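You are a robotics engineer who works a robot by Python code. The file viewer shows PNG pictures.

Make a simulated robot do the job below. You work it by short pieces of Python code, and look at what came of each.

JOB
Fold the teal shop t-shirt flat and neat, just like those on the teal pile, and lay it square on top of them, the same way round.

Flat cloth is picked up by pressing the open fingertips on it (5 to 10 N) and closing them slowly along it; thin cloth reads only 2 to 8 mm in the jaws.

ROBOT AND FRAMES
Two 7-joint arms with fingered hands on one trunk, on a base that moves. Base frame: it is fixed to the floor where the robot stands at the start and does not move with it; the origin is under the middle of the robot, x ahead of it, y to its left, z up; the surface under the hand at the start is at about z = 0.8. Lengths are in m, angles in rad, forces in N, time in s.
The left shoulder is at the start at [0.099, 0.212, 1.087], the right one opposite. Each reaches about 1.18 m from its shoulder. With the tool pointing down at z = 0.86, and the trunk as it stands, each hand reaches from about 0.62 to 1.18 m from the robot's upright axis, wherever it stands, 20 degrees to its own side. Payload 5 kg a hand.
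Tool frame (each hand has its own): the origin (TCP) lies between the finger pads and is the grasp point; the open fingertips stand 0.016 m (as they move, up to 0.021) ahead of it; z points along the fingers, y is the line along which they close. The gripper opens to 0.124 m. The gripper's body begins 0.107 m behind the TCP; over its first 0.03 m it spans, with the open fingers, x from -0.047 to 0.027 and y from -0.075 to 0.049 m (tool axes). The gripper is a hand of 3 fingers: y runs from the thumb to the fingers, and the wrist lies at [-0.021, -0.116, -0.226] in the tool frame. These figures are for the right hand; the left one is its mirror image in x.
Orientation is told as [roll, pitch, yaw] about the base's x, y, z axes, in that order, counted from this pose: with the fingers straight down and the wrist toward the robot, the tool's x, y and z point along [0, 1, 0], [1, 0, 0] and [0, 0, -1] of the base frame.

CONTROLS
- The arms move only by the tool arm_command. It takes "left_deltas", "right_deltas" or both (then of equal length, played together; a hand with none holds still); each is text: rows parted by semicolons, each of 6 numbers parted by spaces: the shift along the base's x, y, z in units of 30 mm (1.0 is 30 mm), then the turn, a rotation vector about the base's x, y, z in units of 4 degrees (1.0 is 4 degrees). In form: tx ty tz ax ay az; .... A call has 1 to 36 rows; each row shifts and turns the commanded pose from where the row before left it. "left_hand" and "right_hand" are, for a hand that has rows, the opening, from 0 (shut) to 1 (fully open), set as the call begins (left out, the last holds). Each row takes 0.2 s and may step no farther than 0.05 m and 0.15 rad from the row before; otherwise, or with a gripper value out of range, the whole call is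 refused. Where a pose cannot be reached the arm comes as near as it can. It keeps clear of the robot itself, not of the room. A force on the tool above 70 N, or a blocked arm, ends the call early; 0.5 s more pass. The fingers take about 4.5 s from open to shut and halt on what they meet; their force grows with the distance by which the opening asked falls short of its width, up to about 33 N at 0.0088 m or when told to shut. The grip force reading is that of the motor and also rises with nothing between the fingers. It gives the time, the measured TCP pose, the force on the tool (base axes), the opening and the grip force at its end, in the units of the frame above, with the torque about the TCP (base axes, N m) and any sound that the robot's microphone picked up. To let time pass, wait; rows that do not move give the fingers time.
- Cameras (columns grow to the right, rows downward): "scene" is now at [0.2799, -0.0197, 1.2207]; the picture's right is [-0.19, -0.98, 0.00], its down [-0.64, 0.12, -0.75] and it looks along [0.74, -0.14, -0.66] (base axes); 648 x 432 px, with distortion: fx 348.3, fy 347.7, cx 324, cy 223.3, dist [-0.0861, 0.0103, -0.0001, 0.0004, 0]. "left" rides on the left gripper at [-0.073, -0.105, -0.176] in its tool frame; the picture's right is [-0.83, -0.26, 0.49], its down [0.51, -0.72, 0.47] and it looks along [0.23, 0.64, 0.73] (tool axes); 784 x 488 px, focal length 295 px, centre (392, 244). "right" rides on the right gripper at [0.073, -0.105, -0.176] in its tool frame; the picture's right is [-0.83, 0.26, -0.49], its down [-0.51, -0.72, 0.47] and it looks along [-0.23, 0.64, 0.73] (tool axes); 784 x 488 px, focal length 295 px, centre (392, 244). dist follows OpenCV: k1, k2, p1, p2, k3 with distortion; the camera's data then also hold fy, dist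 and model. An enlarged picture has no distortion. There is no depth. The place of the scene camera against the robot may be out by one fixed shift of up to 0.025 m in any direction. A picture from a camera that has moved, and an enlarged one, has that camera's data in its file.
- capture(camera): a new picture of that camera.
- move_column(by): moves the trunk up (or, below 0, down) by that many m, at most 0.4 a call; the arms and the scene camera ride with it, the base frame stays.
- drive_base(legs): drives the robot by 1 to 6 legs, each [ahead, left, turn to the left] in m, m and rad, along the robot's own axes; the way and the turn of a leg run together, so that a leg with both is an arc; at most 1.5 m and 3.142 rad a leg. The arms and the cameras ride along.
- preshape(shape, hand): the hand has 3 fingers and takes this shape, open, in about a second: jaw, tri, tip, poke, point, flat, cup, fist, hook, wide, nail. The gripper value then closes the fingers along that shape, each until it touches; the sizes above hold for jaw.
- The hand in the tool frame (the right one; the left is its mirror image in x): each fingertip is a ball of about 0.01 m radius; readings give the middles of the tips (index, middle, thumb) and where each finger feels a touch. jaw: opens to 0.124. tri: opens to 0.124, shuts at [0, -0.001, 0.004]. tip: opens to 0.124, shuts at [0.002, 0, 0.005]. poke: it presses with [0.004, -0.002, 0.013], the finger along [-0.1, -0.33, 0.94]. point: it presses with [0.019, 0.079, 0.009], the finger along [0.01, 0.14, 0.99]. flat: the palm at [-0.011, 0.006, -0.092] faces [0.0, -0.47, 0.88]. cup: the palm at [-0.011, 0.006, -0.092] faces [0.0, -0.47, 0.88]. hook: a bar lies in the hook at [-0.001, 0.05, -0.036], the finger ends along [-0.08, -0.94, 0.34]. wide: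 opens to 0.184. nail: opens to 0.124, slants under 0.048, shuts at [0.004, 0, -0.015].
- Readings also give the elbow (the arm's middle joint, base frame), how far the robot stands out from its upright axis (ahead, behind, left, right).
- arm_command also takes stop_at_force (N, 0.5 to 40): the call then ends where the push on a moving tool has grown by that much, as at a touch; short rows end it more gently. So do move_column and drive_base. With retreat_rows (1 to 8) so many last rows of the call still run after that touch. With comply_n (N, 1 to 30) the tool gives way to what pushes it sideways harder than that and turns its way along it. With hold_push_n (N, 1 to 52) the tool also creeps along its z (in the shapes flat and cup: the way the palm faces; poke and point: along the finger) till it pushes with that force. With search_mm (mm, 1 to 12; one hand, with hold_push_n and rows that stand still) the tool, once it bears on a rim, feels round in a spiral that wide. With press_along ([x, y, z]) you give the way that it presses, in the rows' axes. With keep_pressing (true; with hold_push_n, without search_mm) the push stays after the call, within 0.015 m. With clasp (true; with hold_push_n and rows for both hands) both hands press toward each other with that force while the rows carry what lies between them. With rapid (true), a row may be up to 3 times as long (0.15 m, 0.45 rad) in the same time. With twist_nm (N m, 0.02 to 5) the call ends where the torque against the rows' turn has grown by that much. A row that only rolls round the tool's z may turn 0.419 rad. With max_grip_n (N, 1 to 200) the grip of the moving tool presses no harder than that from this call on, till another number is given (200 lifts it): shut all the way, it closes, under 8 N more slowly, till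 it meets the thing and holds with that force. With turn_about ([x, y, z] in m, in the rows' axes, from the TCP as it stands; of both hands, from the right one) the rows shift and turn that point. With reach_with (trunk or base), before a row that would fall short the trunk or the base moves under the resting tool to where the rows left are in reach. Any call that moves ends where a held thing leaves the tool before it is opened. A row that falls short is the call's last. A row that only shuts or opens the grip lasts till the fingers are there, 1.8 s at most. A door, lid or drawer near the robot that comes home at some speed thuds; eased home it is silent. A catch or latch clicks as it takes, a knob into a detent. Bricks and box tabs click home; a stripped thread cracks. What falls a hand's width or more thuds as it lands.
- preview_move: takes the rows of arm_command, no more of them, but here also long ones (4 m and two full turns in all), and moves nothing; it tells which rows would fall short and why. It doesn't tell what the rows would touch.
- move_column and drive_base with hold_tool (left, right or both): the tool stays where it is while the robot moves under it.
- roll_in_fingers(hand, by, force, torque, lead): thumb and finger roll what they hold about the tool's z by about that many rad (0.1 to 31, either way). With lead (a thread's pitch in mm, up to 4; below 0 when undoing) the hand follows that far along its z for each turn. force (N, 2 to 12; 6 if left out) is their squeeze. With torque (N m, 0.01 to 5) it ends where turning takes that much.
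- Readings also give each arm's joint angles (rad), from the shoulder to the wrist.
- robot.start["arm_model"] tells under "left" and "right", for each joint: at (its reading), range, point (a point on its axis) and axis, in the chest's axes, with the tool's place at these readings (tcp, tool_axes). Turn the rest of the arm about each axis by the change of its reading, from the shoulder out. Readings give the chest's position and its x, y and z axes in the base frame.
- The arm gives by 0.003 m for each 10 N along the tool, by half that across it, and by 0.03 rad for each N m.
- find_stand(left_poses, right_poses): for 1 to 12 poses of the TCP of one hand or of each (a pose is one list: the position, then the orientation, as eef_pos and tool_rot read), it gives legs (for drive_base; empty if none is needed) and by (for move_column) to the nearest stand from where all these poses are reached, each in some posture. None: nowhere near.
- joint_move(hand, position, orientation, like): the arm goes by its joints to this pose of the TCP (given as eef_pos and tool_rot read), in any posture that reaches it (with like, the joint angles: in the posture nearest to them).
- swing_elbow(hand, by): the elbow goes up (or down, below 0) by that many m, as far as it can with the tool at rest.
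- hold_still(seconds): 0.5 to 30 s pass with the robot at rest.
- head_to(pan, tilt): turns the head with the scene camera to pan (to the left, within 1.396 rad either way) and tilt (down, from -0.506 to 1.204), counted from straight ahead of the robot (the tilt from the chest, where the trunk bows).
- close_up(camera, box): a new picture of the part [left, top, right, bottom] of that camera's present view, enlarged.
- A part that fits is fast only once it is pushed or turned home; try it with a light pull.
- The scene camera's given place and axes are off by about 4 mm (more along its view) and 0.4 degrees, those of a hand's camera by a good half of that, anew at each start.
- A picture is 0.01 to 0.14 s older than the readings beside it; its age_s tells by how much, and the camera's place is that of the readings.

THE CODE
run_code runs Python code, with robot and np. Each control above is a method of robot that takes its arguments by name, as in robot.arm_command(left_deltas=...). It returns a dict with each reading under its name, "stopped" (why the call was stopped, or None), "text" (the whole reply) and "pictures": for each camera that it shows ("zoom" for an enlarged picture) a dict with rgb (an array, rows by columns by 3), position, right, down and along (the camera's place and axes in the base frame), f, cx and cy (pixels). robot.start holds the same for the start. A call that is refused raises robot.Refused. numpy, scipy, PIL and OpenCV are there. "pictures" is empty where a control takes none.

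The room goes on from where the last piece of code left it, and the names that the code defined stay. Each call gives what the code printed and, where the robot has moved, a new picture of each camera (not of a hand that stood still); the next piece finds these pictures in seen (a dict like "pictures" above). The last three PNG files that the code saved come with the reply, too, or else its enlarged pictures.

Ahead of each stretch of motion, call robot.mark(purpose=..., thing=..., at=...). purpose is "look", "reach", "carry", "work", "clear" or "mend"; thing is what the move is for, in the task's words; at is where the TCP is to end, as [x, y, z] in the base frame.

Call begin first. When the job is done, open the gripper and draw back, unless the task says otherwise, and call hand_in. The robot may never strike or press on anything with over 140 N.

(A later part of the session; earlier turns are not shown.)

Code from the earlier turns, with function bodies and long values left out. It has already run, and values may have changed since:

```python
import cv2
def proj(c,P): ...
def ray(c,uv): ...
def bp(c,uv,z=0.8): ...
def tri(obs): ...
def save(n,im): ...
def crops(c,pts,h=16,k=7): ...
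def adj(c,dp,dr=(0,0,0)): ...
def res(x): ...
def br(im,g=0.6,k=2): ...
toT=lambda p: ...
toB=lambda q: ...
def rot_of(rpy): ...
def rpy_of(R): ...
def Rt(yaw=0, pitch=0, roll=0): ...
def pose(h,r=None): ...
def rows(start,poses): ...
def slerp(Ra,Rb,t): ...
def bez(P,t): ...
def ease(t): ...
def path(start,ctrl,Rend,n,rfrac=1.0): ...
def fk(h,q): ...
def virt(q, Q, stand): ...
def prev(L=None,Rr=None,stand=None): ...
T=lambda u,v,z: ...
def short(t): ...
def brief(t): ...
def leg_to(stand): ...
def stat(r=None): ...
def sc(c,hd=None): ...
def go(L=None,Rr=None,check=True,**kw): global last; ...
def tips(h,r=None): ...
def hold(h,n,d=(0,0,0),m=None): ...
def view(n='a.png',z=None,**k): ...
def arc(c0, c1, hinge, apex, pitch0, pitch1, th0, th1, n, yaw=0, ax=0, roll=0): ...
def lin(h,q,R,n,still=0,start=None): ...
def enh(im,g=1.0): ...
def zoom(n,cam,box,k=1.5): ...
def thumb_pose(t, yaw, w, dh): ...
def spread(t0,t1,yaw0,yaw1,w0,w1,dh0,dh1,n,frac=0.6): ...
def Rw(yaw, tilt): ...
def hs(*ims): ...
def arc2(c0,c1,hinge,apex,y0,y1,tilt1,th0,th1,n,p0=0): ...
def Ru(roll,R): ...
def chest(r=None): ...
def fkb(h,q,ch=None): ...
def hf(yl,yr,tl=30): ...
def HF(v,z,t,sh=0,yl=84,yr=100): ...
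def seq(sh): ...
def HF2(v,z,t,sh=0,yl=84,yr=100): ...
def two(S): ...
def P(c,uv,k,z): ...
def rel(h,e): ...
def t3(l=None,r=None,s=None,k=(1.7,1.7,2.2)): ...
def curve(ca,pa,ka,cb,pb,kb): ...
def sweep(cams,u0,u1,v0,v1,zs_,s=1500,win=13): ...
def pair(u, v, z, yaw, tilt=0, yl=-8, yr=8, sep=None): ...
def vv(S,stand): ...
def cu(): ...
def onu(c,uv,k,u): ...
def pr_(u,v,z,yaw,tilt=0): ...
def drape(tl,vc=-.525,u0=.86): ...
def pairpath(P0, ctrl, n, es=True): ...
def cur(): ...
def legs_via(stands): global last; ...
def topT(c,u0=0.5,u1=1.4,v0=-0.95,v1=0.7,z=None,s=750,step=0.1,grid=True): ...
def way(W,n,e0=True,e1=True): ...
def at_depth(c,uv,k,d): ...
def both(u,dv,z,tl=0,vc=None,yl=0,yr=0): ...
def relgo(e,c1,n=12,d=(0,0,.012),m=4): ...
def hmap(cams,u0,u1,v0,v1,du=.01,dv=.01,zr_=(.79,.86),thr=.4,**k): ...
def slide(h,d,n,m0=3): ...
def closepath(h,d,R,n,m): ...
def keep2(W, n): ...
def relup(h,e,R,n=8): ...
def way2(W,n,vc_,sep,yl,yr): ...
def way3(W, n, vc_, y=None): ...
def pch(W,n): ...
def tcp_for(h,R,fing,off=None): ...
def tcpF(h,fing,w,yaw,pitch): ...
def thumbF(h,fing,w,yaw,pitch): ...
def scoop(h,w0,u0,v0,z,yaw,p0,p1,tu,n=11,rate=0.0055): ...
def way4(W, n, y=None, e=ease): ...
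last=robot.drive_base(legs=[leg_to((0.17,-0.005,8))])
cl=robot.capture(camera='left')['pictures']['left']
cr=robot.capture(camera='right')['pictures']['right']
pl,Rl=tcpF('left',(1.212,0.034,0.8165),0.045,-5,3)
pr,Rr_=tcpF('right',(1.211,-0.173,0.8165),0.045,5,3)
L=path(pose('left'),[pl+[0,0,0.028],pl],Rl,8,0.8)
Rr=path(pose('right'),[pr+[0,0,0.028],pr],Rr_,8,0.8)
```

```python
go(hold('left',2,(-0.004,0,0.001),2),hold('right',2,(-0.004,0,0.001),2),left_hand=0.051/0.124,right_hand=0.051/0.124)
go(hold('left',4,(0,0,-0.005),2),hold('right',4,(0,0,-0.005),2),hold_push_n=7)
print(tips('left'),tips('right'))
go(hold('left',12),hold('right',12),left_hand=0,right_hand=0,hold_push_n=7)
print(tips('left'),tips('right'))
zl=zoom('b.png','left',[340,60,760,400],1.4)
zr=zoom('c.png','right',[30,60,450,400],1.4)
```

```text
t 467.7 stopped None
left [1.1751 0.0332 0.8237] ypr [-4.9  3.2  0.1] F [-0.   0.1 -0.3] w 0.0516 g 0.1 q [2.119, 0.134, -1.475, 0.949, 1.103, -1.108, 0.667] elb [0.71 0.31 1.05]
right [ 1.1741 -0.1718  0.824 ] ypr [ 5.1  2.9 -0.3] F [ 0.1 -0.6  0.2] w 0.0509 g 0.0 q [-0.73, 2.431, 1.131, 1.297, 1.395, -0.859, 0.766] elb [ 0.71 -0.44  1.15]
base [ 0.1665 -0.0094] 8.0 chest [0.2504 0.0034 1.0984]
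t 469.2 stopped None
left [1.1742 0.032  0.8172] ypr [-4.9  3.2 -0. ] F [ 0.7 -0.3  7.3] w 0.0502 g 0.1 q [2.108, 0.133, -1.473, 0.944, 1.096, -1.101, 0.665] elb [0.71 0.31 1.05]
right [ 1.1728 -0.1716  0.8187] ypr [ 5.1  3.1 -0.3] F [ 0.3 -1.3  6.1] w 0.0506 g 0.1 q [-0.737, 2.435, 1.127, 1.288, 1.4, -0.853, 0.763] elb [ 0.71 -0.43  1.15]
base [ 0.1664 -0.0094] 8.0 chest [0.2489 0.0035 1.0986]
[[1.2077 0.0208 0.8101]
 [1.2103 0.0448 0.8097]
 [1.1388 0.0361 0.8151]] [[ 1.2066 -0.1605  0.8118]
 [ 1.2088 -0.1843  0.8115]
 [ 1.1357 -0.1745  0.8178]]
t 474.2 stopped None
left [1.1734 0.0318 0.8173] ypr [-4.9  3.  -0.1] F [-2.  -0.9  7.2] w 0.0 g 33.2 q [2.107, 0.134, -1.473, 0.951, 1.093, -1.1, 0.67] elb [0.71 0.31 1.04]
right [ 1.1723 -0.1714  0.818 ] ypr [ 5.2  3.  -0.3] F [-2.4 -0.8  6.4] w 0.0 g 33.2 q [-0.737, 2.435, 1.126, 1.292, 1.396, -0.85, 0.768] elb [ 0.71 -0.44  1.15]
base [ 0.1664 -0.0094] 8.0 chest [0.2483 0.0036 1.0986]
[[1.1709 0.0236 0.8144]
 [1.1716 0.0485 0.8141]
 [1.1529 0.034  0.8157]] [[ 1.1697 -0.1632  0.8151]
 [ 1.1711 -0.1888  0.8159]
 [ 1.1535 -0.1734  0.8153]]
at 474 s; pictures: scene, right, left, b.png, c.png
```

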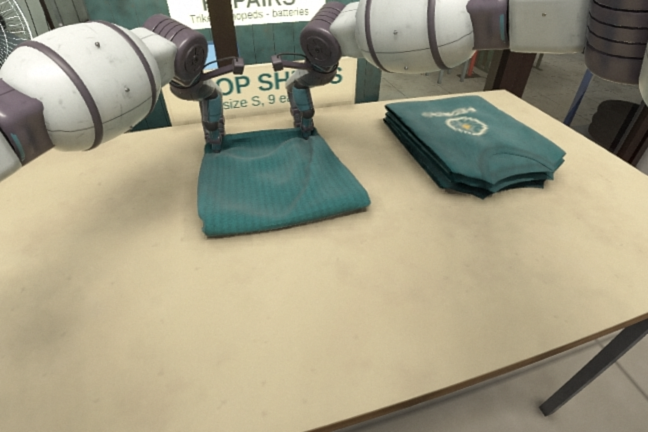

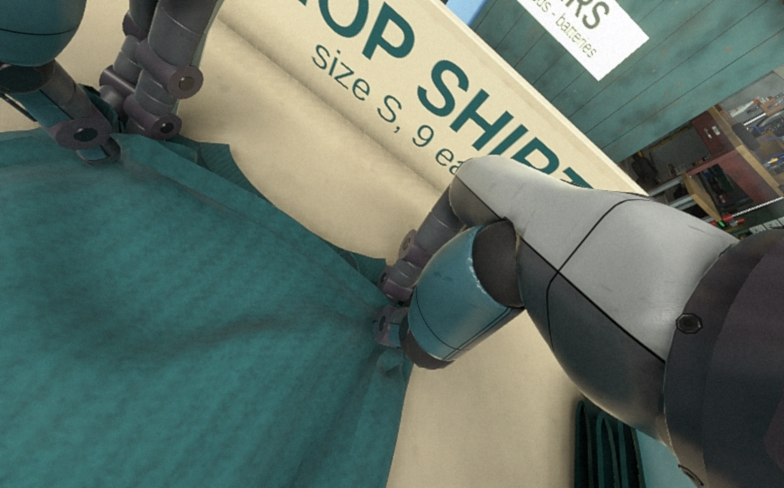

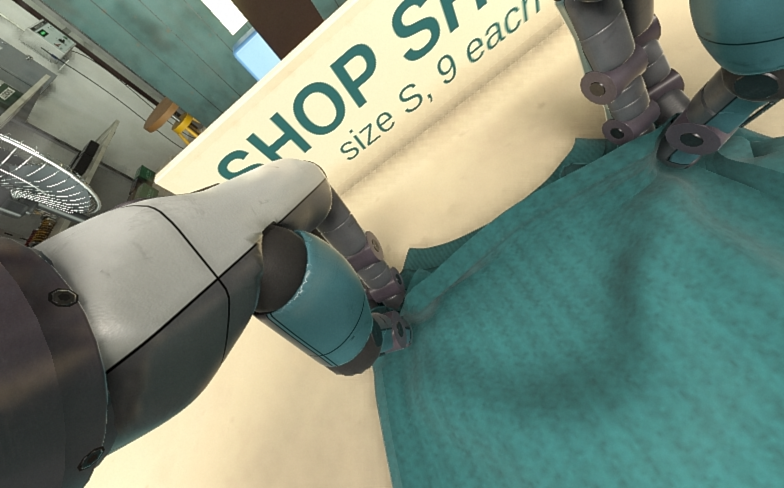

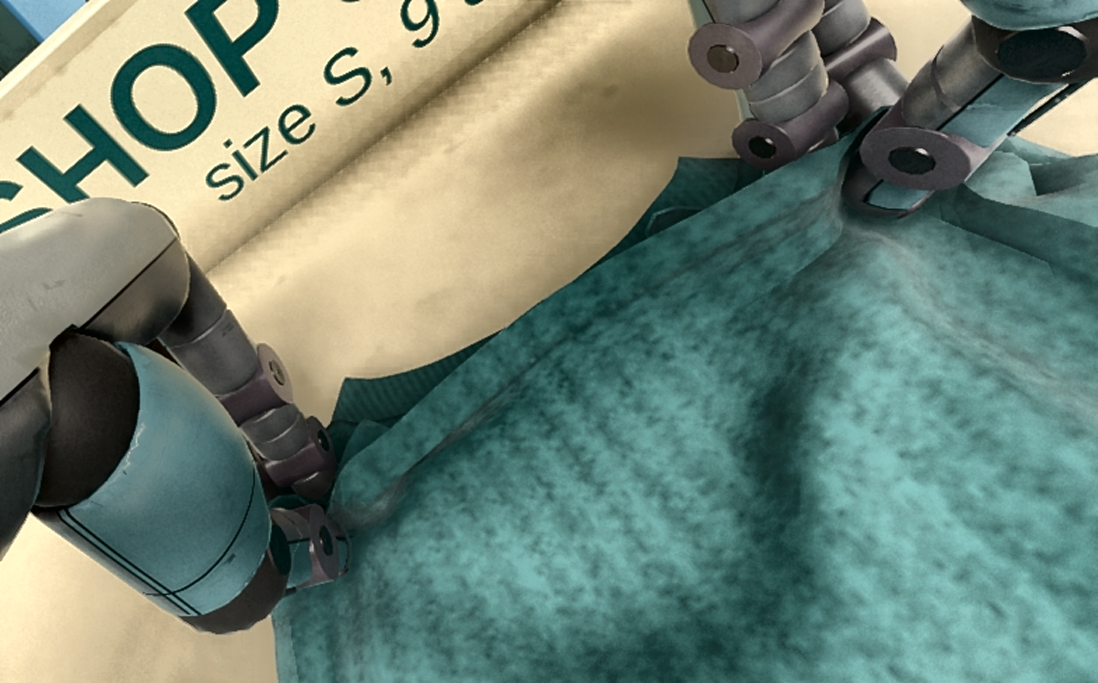

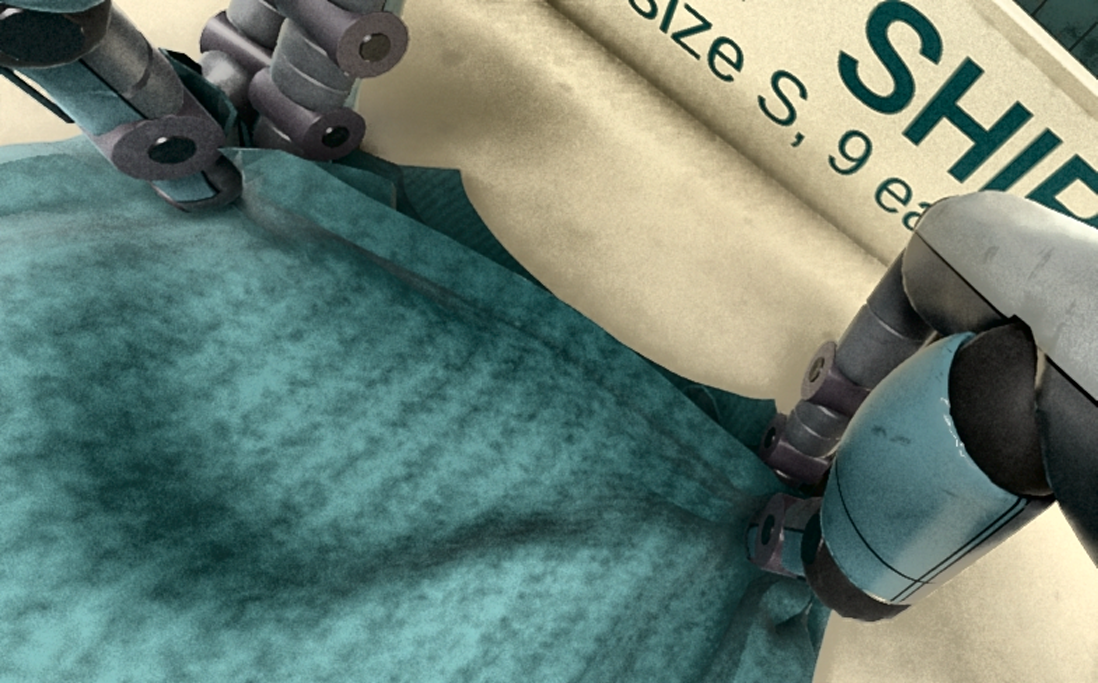

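```python
robot.mark(purpose='carry',thing='folded teal t-shirt onto the teal pile',at=list(map(float,T(0.88,-0.62,0.875))))
L,Rr=way4([(1.168,-0.0698,0.84,0.203,1),(1.160,-0.0698,0.868,0.204,-3)],5)
go(L,Rr)
print(tips('left'),tips('right'))
zl=zoom('b.png','left',[340,60,760,400],1.4)
zr=zoom('c.png','right',[30,60,450,400],1.4)
zs=zoom('a.png','scene',[160,80,400,260],1.6)
```

```text
t 475.7 stopped None
left [1.1615 0.0333 0.8629] ypr [-4.8 -3.1 -0.1] F [-0.4 -0.4 -0.7] w 0.0 g 33.2 q [2.143, 0.223, -1.478, 1.145, 1.004, -1.096, 0.805] elb [0.7  0.35 1.06]
right [ 1.1611 -0.1718  0.8622] ypr [ 5.2 -3.2 -0.2] F [-0.2 -0.3 -0.4] w 0.0 g 33.1 q [-0.658, 2.367, 1.105, 1.438, 1.258, -0.824, 0.908] elb [ 0.69 -0.46  1.17]
base [ 0.1664 -0.0094] 8.0 chest [0.2501 0.0033 1.0991]
[[1.1593 0.0257 0.8592]
 [1.1601 0.05   0.8594]
 [1.142  0.0367 0.8587]] [[ 1.1589 -0.1628  0.8588]
 [ 1.1585 -0.1881  0.8602]
 [ 1.1433 -0.1737  0.8595]]
at 476 s; pictures: scene, right, left, b.png, c.png, a.png
```

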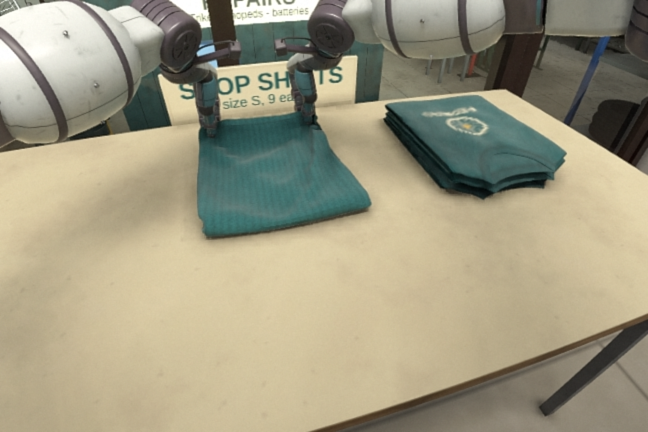

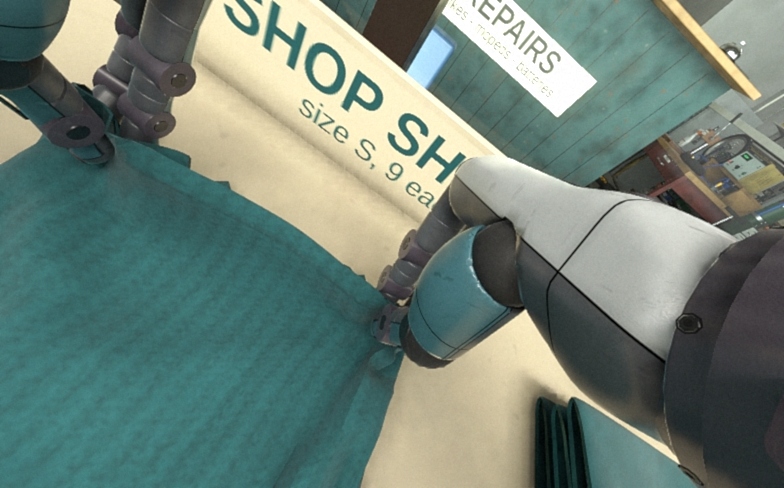

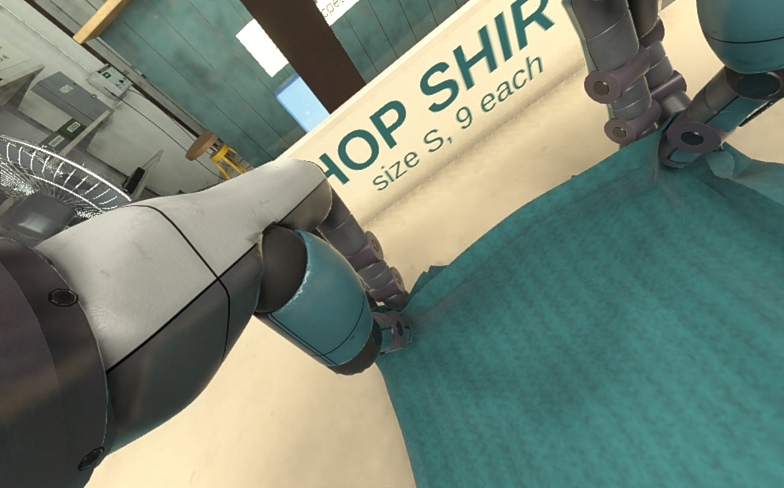

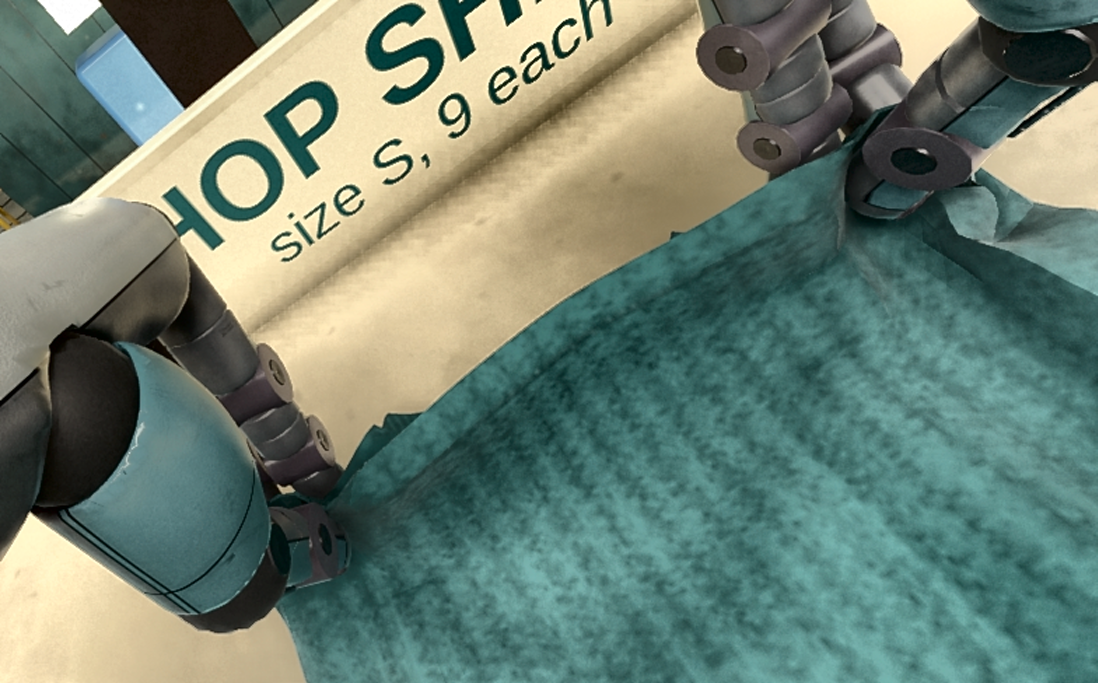

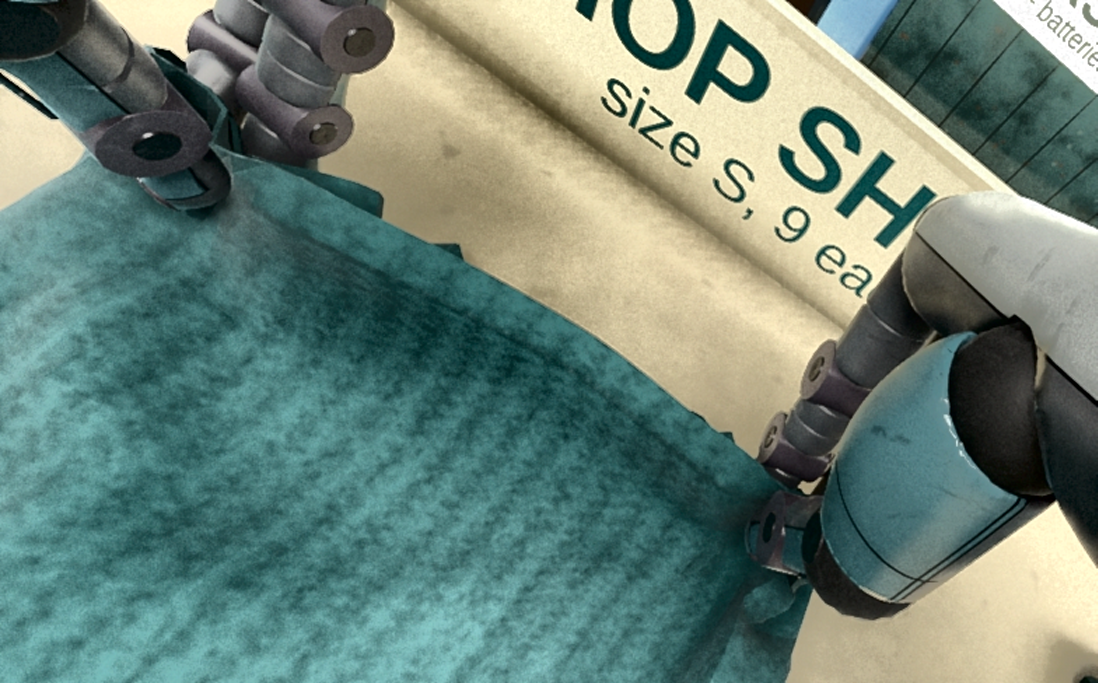

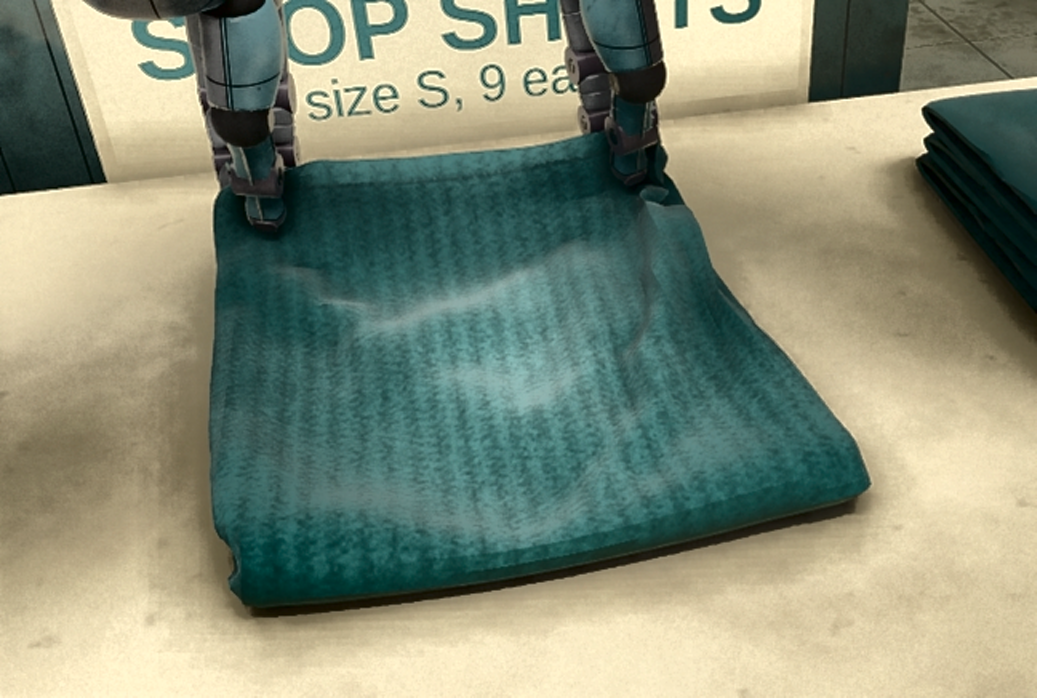

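```python
K=(1.4,1.4,1)
print('L tip',t3(l=(388,414),r=(459,244),k=K),P(zl,(388,414),1.4,0.80),P(zr,(459,244),1.4,0.80))
print('R tip',t3(l=(673,232),r=(732,433),k=K),P(zl,(673,232),1.4,0.80),P(zr,(732,433),1.4,0.80))
print('L flap corner',t3(l=(378,425),r=(383,198),k=K))
```

```text
L tip (array([1.2351, 0.0055, 0.7784]), array([0.0001, 0.0001])) [1.2189 0.0026 0.8   ] [ 1.2185 -0.0044  0.8   ]
R tip (array([ 1.2339, -0.16  ,  0.7761]), array([0.0001, 0.0001])) [ 1.216  -0.1478  0.8   ] [ 1.2159 -0.1554  0.8   ]
L flap corner (array([1.18  , 0.0014, 0.8485]), array([0.0003, 0.0003]))
at 476 s; pictures: none, as the robot has not moved
```

```python
robot.mark(purpose='mend',thing='collar end of the folded teal t-shirt',at=list(map(float,T(1.158,-0.166,0.82))))
L,Rr=way4([(1.150,-0.0698,0.845,0.204,3),(1.143,-0.0698,0.829,0.204,8)],4)
go(L,Rr)
L,Rr=way4([(1.152,-0.0698,0.836,0.200,7),(1.159,-0.0698,0.838,0.194,5)],7)
go(L,Rr,left_hand=0.037/0.124,right_hand=0.037/0.124)
print(tips('left'),tips('right'))
cl=robot.capture(camera='left')['pictures']['left'];cr=robot.capture(camera='right')['pictures']['right']
save('a.png',np.vstack([np.hstack([enh(topT(c,1.06,1.26,-0.26,0.12,z=z,s=1900,step=0.02)) for c in (cl,cr)]) for z in (0.80,0.813)]))
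zl=zoom('b.png','left',[340,60,760,400],1.4)
zr=zoom('c.png','right',[30,60,450,400],1.4)
```

```text
t 477.5 stopped None
left [1.1424 0.0321 0.8296] ypr [-4.8  8.   0.1] F [-0.1 -0.1  0.1] w 0.0 g 32.8 q [2.122, 0.161, -1.459, 1.016, 1.141, -1.21, 0.679] elb [0.7  0.32 1.05]
right [ 1.143  -0.1717  0.8299] ypr [5.2 7.9 0.5] F [0.6 0.  0.7] w 0.0 g 32.8 q [-0.695, 2.416, 1.112, 1.335, 1.489, -0.923, 0.733] elb [ 0.7  -0.44  1.16]
base [ 0.1664 -0.0094] 8.0 chest [0.2499 0.0034 1.0991]
t 479.6 stopped None
left [1.1598 0.0276 0.8377] ypr [-4.7  5.   0.1] F [-0.4 -0.  -0.3] w 0.0377 g 0.0 q [2.128, 0.143, -1.454, 0.988, 1.112, -1.171, 0.677] elb [0.71 0.31 1.06]
right [ 1.1591 -0.1671  0.837 ] ypr [ 5.1  5.1 -0.5] F [-0.3 -0.6 -0.1] w 0.0365 g 0.0 q [-0.698, 2.429, 1.124, 1.319, 1.435, -0.908, 0.757] elb [ 0.71 -0.44  1.16]
base [ 0.1664 -0.0094] 8.0 chest [0.2501 0.0036 1.0979]
[[1.1863 0.0154 0.8305]
 [1.1896 0.0411 0.8302]
 [1.1292 0.0304 0.8363]] [[ 1.1873 -0.1562  0.8298]
 [ 1.1881 -0.18    0.8298]
 [ 1.1288 -0.1692  0.8357]]
at 480 s; pictures: scene, right, left, a.png, b.png, c.png
```

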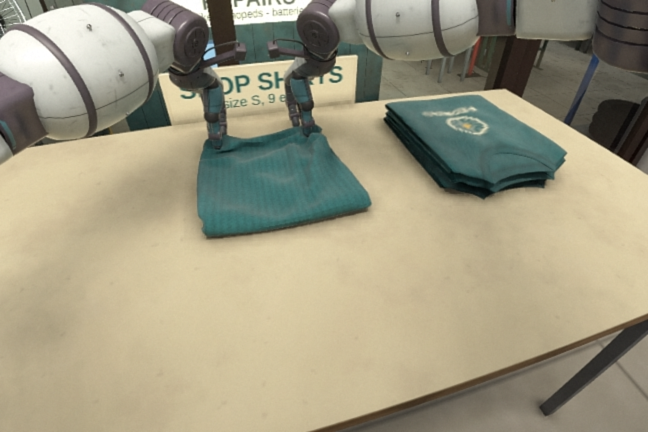

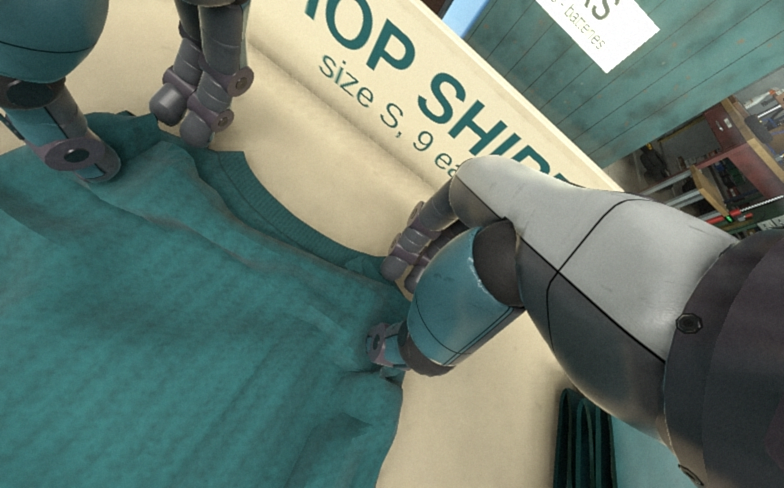

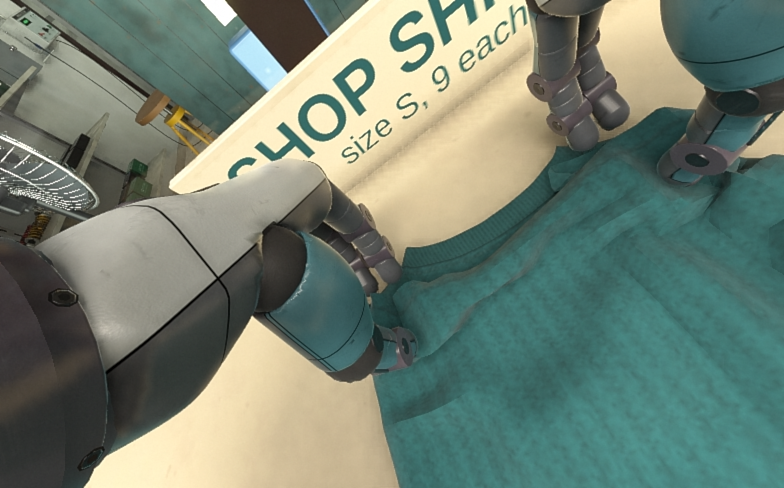

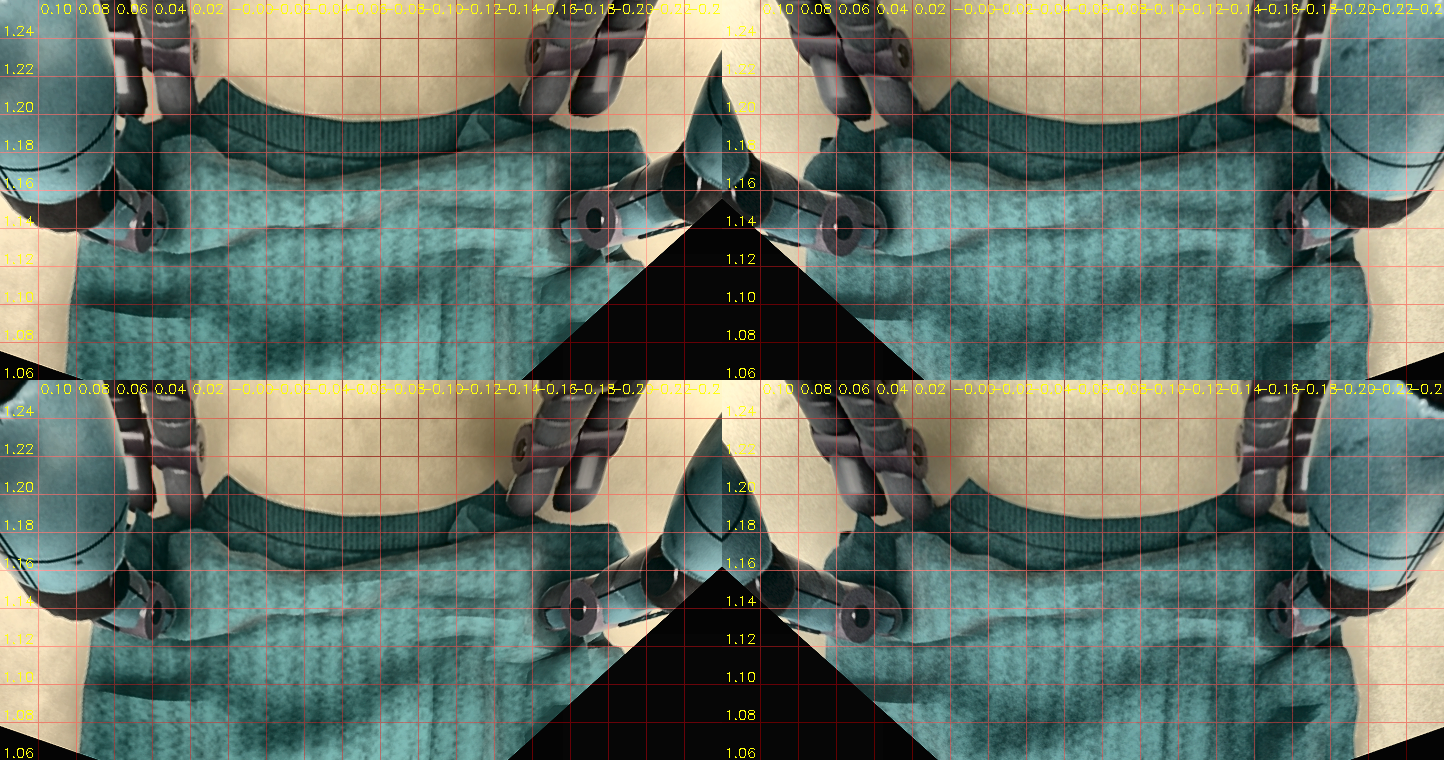

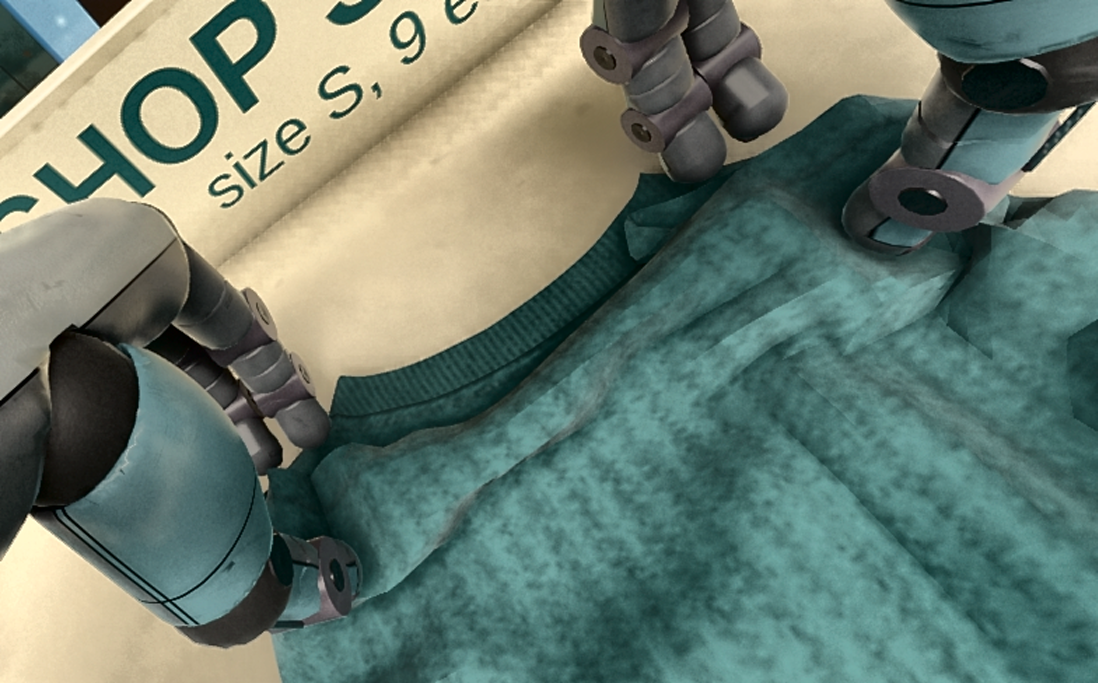

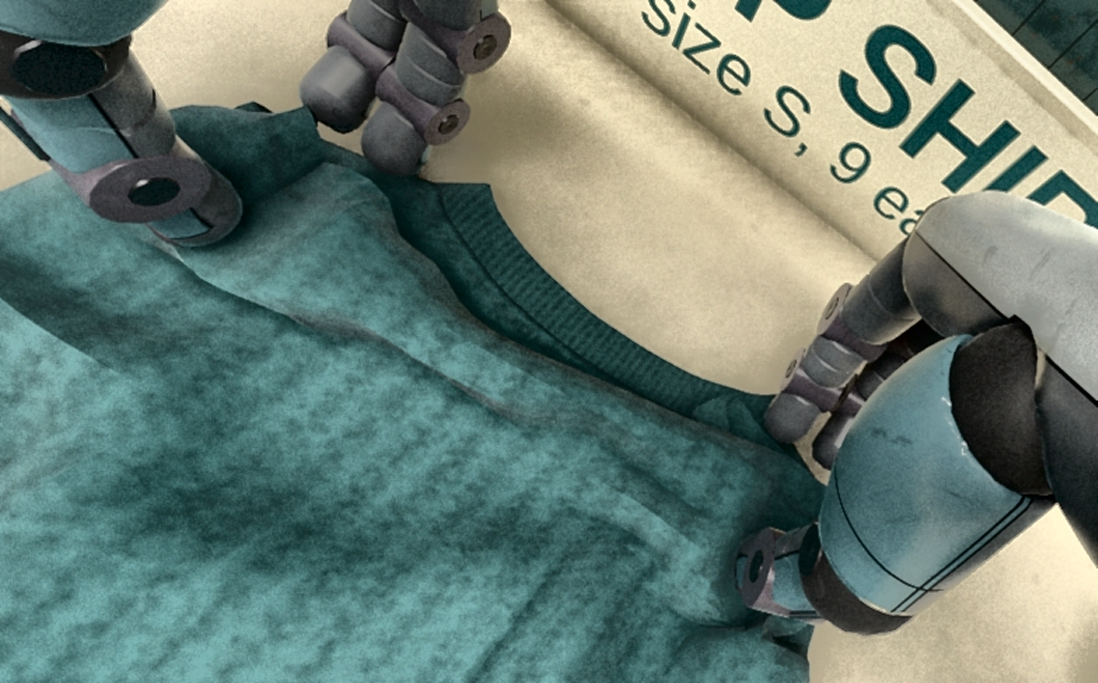

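```python
pl,Rl=tcpF('left',(1.1845,0.027,0.815),0.037,-5,4);pr,Rr_=tcpF('right',(1.184,-0.167,0.816),0.037,5,2.5)
go(lin('left',pl,Rl,3),lin('right',pr,Rr_,3))
go(hold('left',4,(0,0,-0.002),2),hold('right',4,(0,0,-0.002),2),hold_push_n=7)
print(tips('left'),tips('right'))
go(closepath('left',(0,0,0),Rt(-5,12),10,7),closepath('right',(0,0,0),Rt(5,10),10,7),left_hand=0,right_hand=0,hold_push_n=7)
print(tips('left'),tips('right'))
zl=zoom('b.png','left',[340,60,760,400],1.4)
zr=zoom('c.png','right',[30,60,450,400],1.4)
```

```text
t 480.8 stopped None
left [1.1552 0.0257 0.8219] ypr [-4.9  4.3  0. ] F [-0.1  0.1  1.1] w 0.0377 g 0.1 q [2.117, 0.159, -1.48, 1.023, 1.1, -1.141, 0.714] elb [0.7  0.32 1.05]
right [ 1.1554 -0.1657  0.8231] ypr [5.1 2.6 0.3] F [ 0.3 -0.4  1.1] w 0.0365 g 0.2 q [-0.707, 2.405, 1.108, 1.37, 1.367, -0.85, 0.829] elb [ 0.7  -0.45  1.16]
base [ 0.1664 -0.0094] 8.1 chest [0.2499 0.0036 1.0984]
t 482.3 stopped None
left [1.1549 0.0257 0.8194] ypr [-4.9  4.5 -0.1] F [-0.1  0.7  5.5] w 0.036 g 0.0 q [2.114, 0.155, -1.48, 1.016, 1.1, -1.141, 0.709] elb [0.7  0.32 1.05]
right [ 1.1546 -0.165   0.8203] ypr [5.2 2.7 0.3] F [ 0.4 -0.9  5.1] w 0.0374 g 0.0 q [-0.71, 2.409, 1.107, 1.367, 1.368, -0.846, 0.829] elb [ 0.7  -0.45  1.16]
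base [ 0.1664 -0.0094] 8.0 chest [0.2491 0.0036 1.0985]
[[1.1814 0.0134 0.8124]
 [1.1847 0.0391 0.8121]
 [1.1252 0.0275 0.8177]] [[ 1.183  -0.1539  0.8145]
 [ 1.1838 -0.1776  0.814 ]
 [ 1.1252 -0.1679  0.8187]]
t 485.0 stopped None
left [1.1545 0.0251 0.817 ] ypr [-5.1 11.5  0.2] F [-0.3  0.2  6. ] w 0.0 g 32.9 q [2.119, 0.077, -1.452, 0.848, 1.196, -1.225, 0.574] elb [0.71 0.28 1.05]
right [ 1.1539 -0.165   0.8174] ypr [ 4.9 10.   0. ] F [-0.6 -0.5  6.5] w 0.0 g 32.9 q [-0.731, 2.463, 1.127, 1.251, 1.531, -0.948, 0.682] elb [ 0.72 -0.42  1.15]
base [ 0.1664 -0.0094] 8.0 chest [0.2487 0.0036 1.0985]
[[1.153  0.0163 0.8134]
 [1.1558 0.0365 0.8133]
 [1.1341 0.0254 0.818 ]] [[ 1.1533 -0.1575  0.8132]
 [ 1.1593 -0.1806  0.812 ]
 [ 1.1345 -0.1667  0.8184]]
at 485 s; pictures: scene, right, left, b.png, c.png
```

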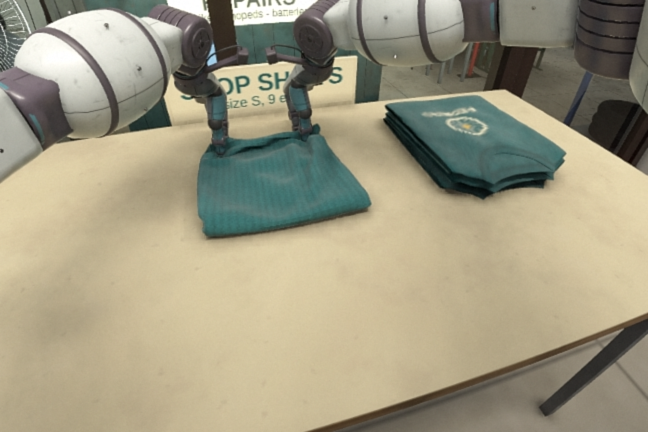

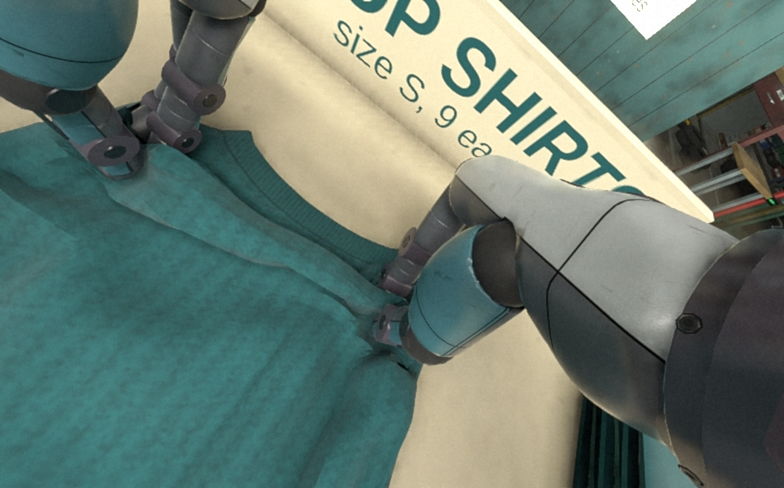

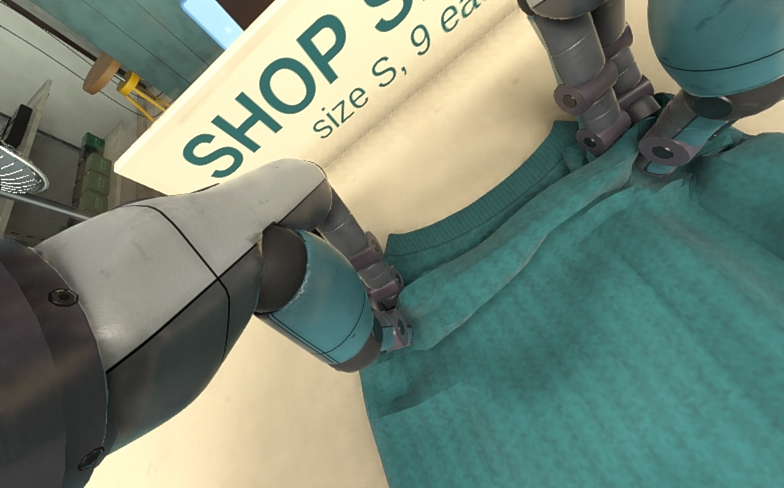

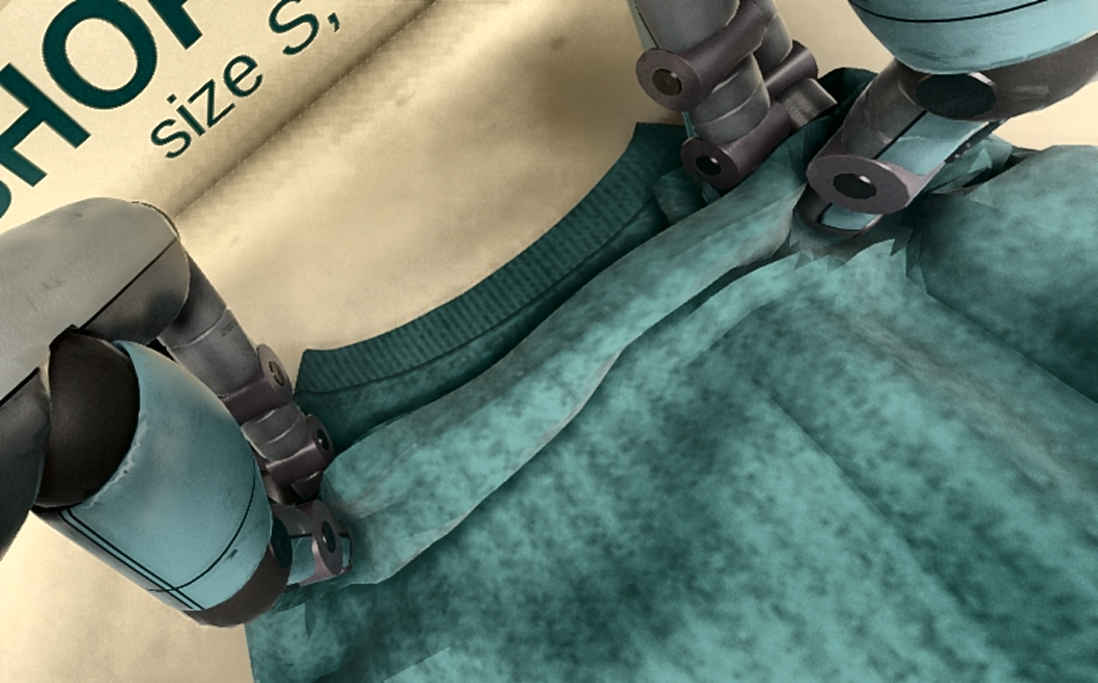

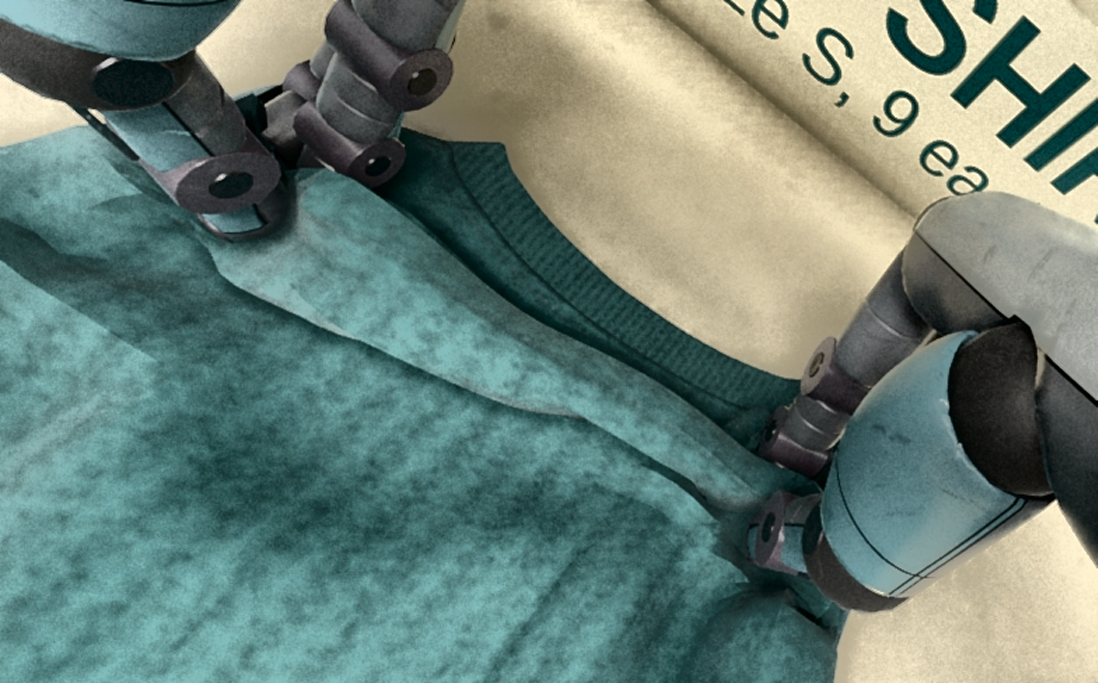

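```python
K=(1.4,1.4,1)
print('L tip',P(zl,(302,350),1.4,0.80),P(zr,(503,143),1.4,0.80),t3(l=(302,350),r=(503,143),k=K))
print('R tip',P(zl,(637,122),1.4,0.80))
```

```text
L tip [1.216  0.0044 0.8   ] [ 1.214  -0.0043  0.8   ] (array([1.2389, 0.0125, 0.7634]), array([0.0005, 0.0005]))
R tip [ 1.2092 -0.1497  0.8   ]
at 485 s; pictures: none, as the robot has not moved
```

```python
print([l for l in last['text'].split('\n') if 'torque' in l or 'touch' in l])
L,Rr=way4([(1.160,-0.07,0.848,0.192,12),(1.172,-0.07,0.846,0.193,14),(1.166,-0.07,0.833,0.193,14)],7)
go(L,Rr)
L,Rr=way4([(1.176,-0.069,0.842,0.203,11),(1.180,-0.068,0.843,0.210,8)],9)
go(L,Rr,left_hand=0.05/0.124,right_hand=0.05/0.124)
print(tips('left'),tips('right'))
cl=robot.capture(camera='left')['pictures']['left'];cr=robot.capture(camera='right')['pictures']['right']
save('a.png',np.vstack([np.hstack([enh(topT(c,1.06,1.26,-0.26,0.12,z=z,s=1900,step=0.02)) for c in (cl,cr)]) for z in (0.80,0.813)]))
zl=zoom('b.png','left',[340,60,760,400],1.4)
zr=zoom('c.png','right',[30,60,450,400],1.4)
```

```text
['left_wrist_torque: [0.0, 0.03, 0.0]', 'right_wrist_torque: [0.1, 0.07, 0.03]']
t 487.4 stopped None
left [1.1666 0.0264 0.8287] ypr [-5.1 13.9  0.1] F [-0.5 -0.2 -0.4] w 0.0 g 33.0 q [2.135, 0.014, -1.414, 0.709, 1.223, -1.26, 0.483] elb [0.71 0.25 1.06]
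right [ 1.167  -0.1669  0.828 ] ypr [ 5.  13.7 -0.1] F [ 0.1 -0.6  0.1] w 0.0 g 32.9 q [-0.738, 2.512, 1.145, 1.136, 1.63, -1.018, 0.574] elb [ 0.73 -0.4   1.15]
base [ 0.1665 -0.0094] 8.0 chest [0.2505 0.0033 1.0985]
t 489.8 stopped None
left [1.1799 0.0375 0.8422] ypr [-5.1  8.1 -0.2] F [-0.2 -0.2 -0.8] w 0.0504 g 0.0 q [2.143, 0.075, -1.436, 0.806, 1.19, -1.18, 0.539] elb [0.71 0.28 1.06]
right [ 1.18   -0.1725  0.8428] ypr [5.  8.1 0. ] F [-0.1 -0.4 -0.2] w 0.0504 g 0.2 q [-0.714, 2.482, 1.131, 1.183, 1.56, -0.939, 0.627] elb [ 0.72 -0.41  1.16]
base [ 0.1664 -0.0094] 8.0 chest [0.2504 0.0035 1.0987]
[[1.2129 0.0265 0.8324]
 [1.2155 0.0494 0.8323]
 [1.1434 0.0405 0.8447]] [[ 1.2122 -0.1614  0.8336]
 [ 1.2149 -0.1845  0.833 ]
 [ 1.1435 -0.1755  0.8452]]
at 490 s; pictures: scene, right, left, a.png, b.png, c.png
```

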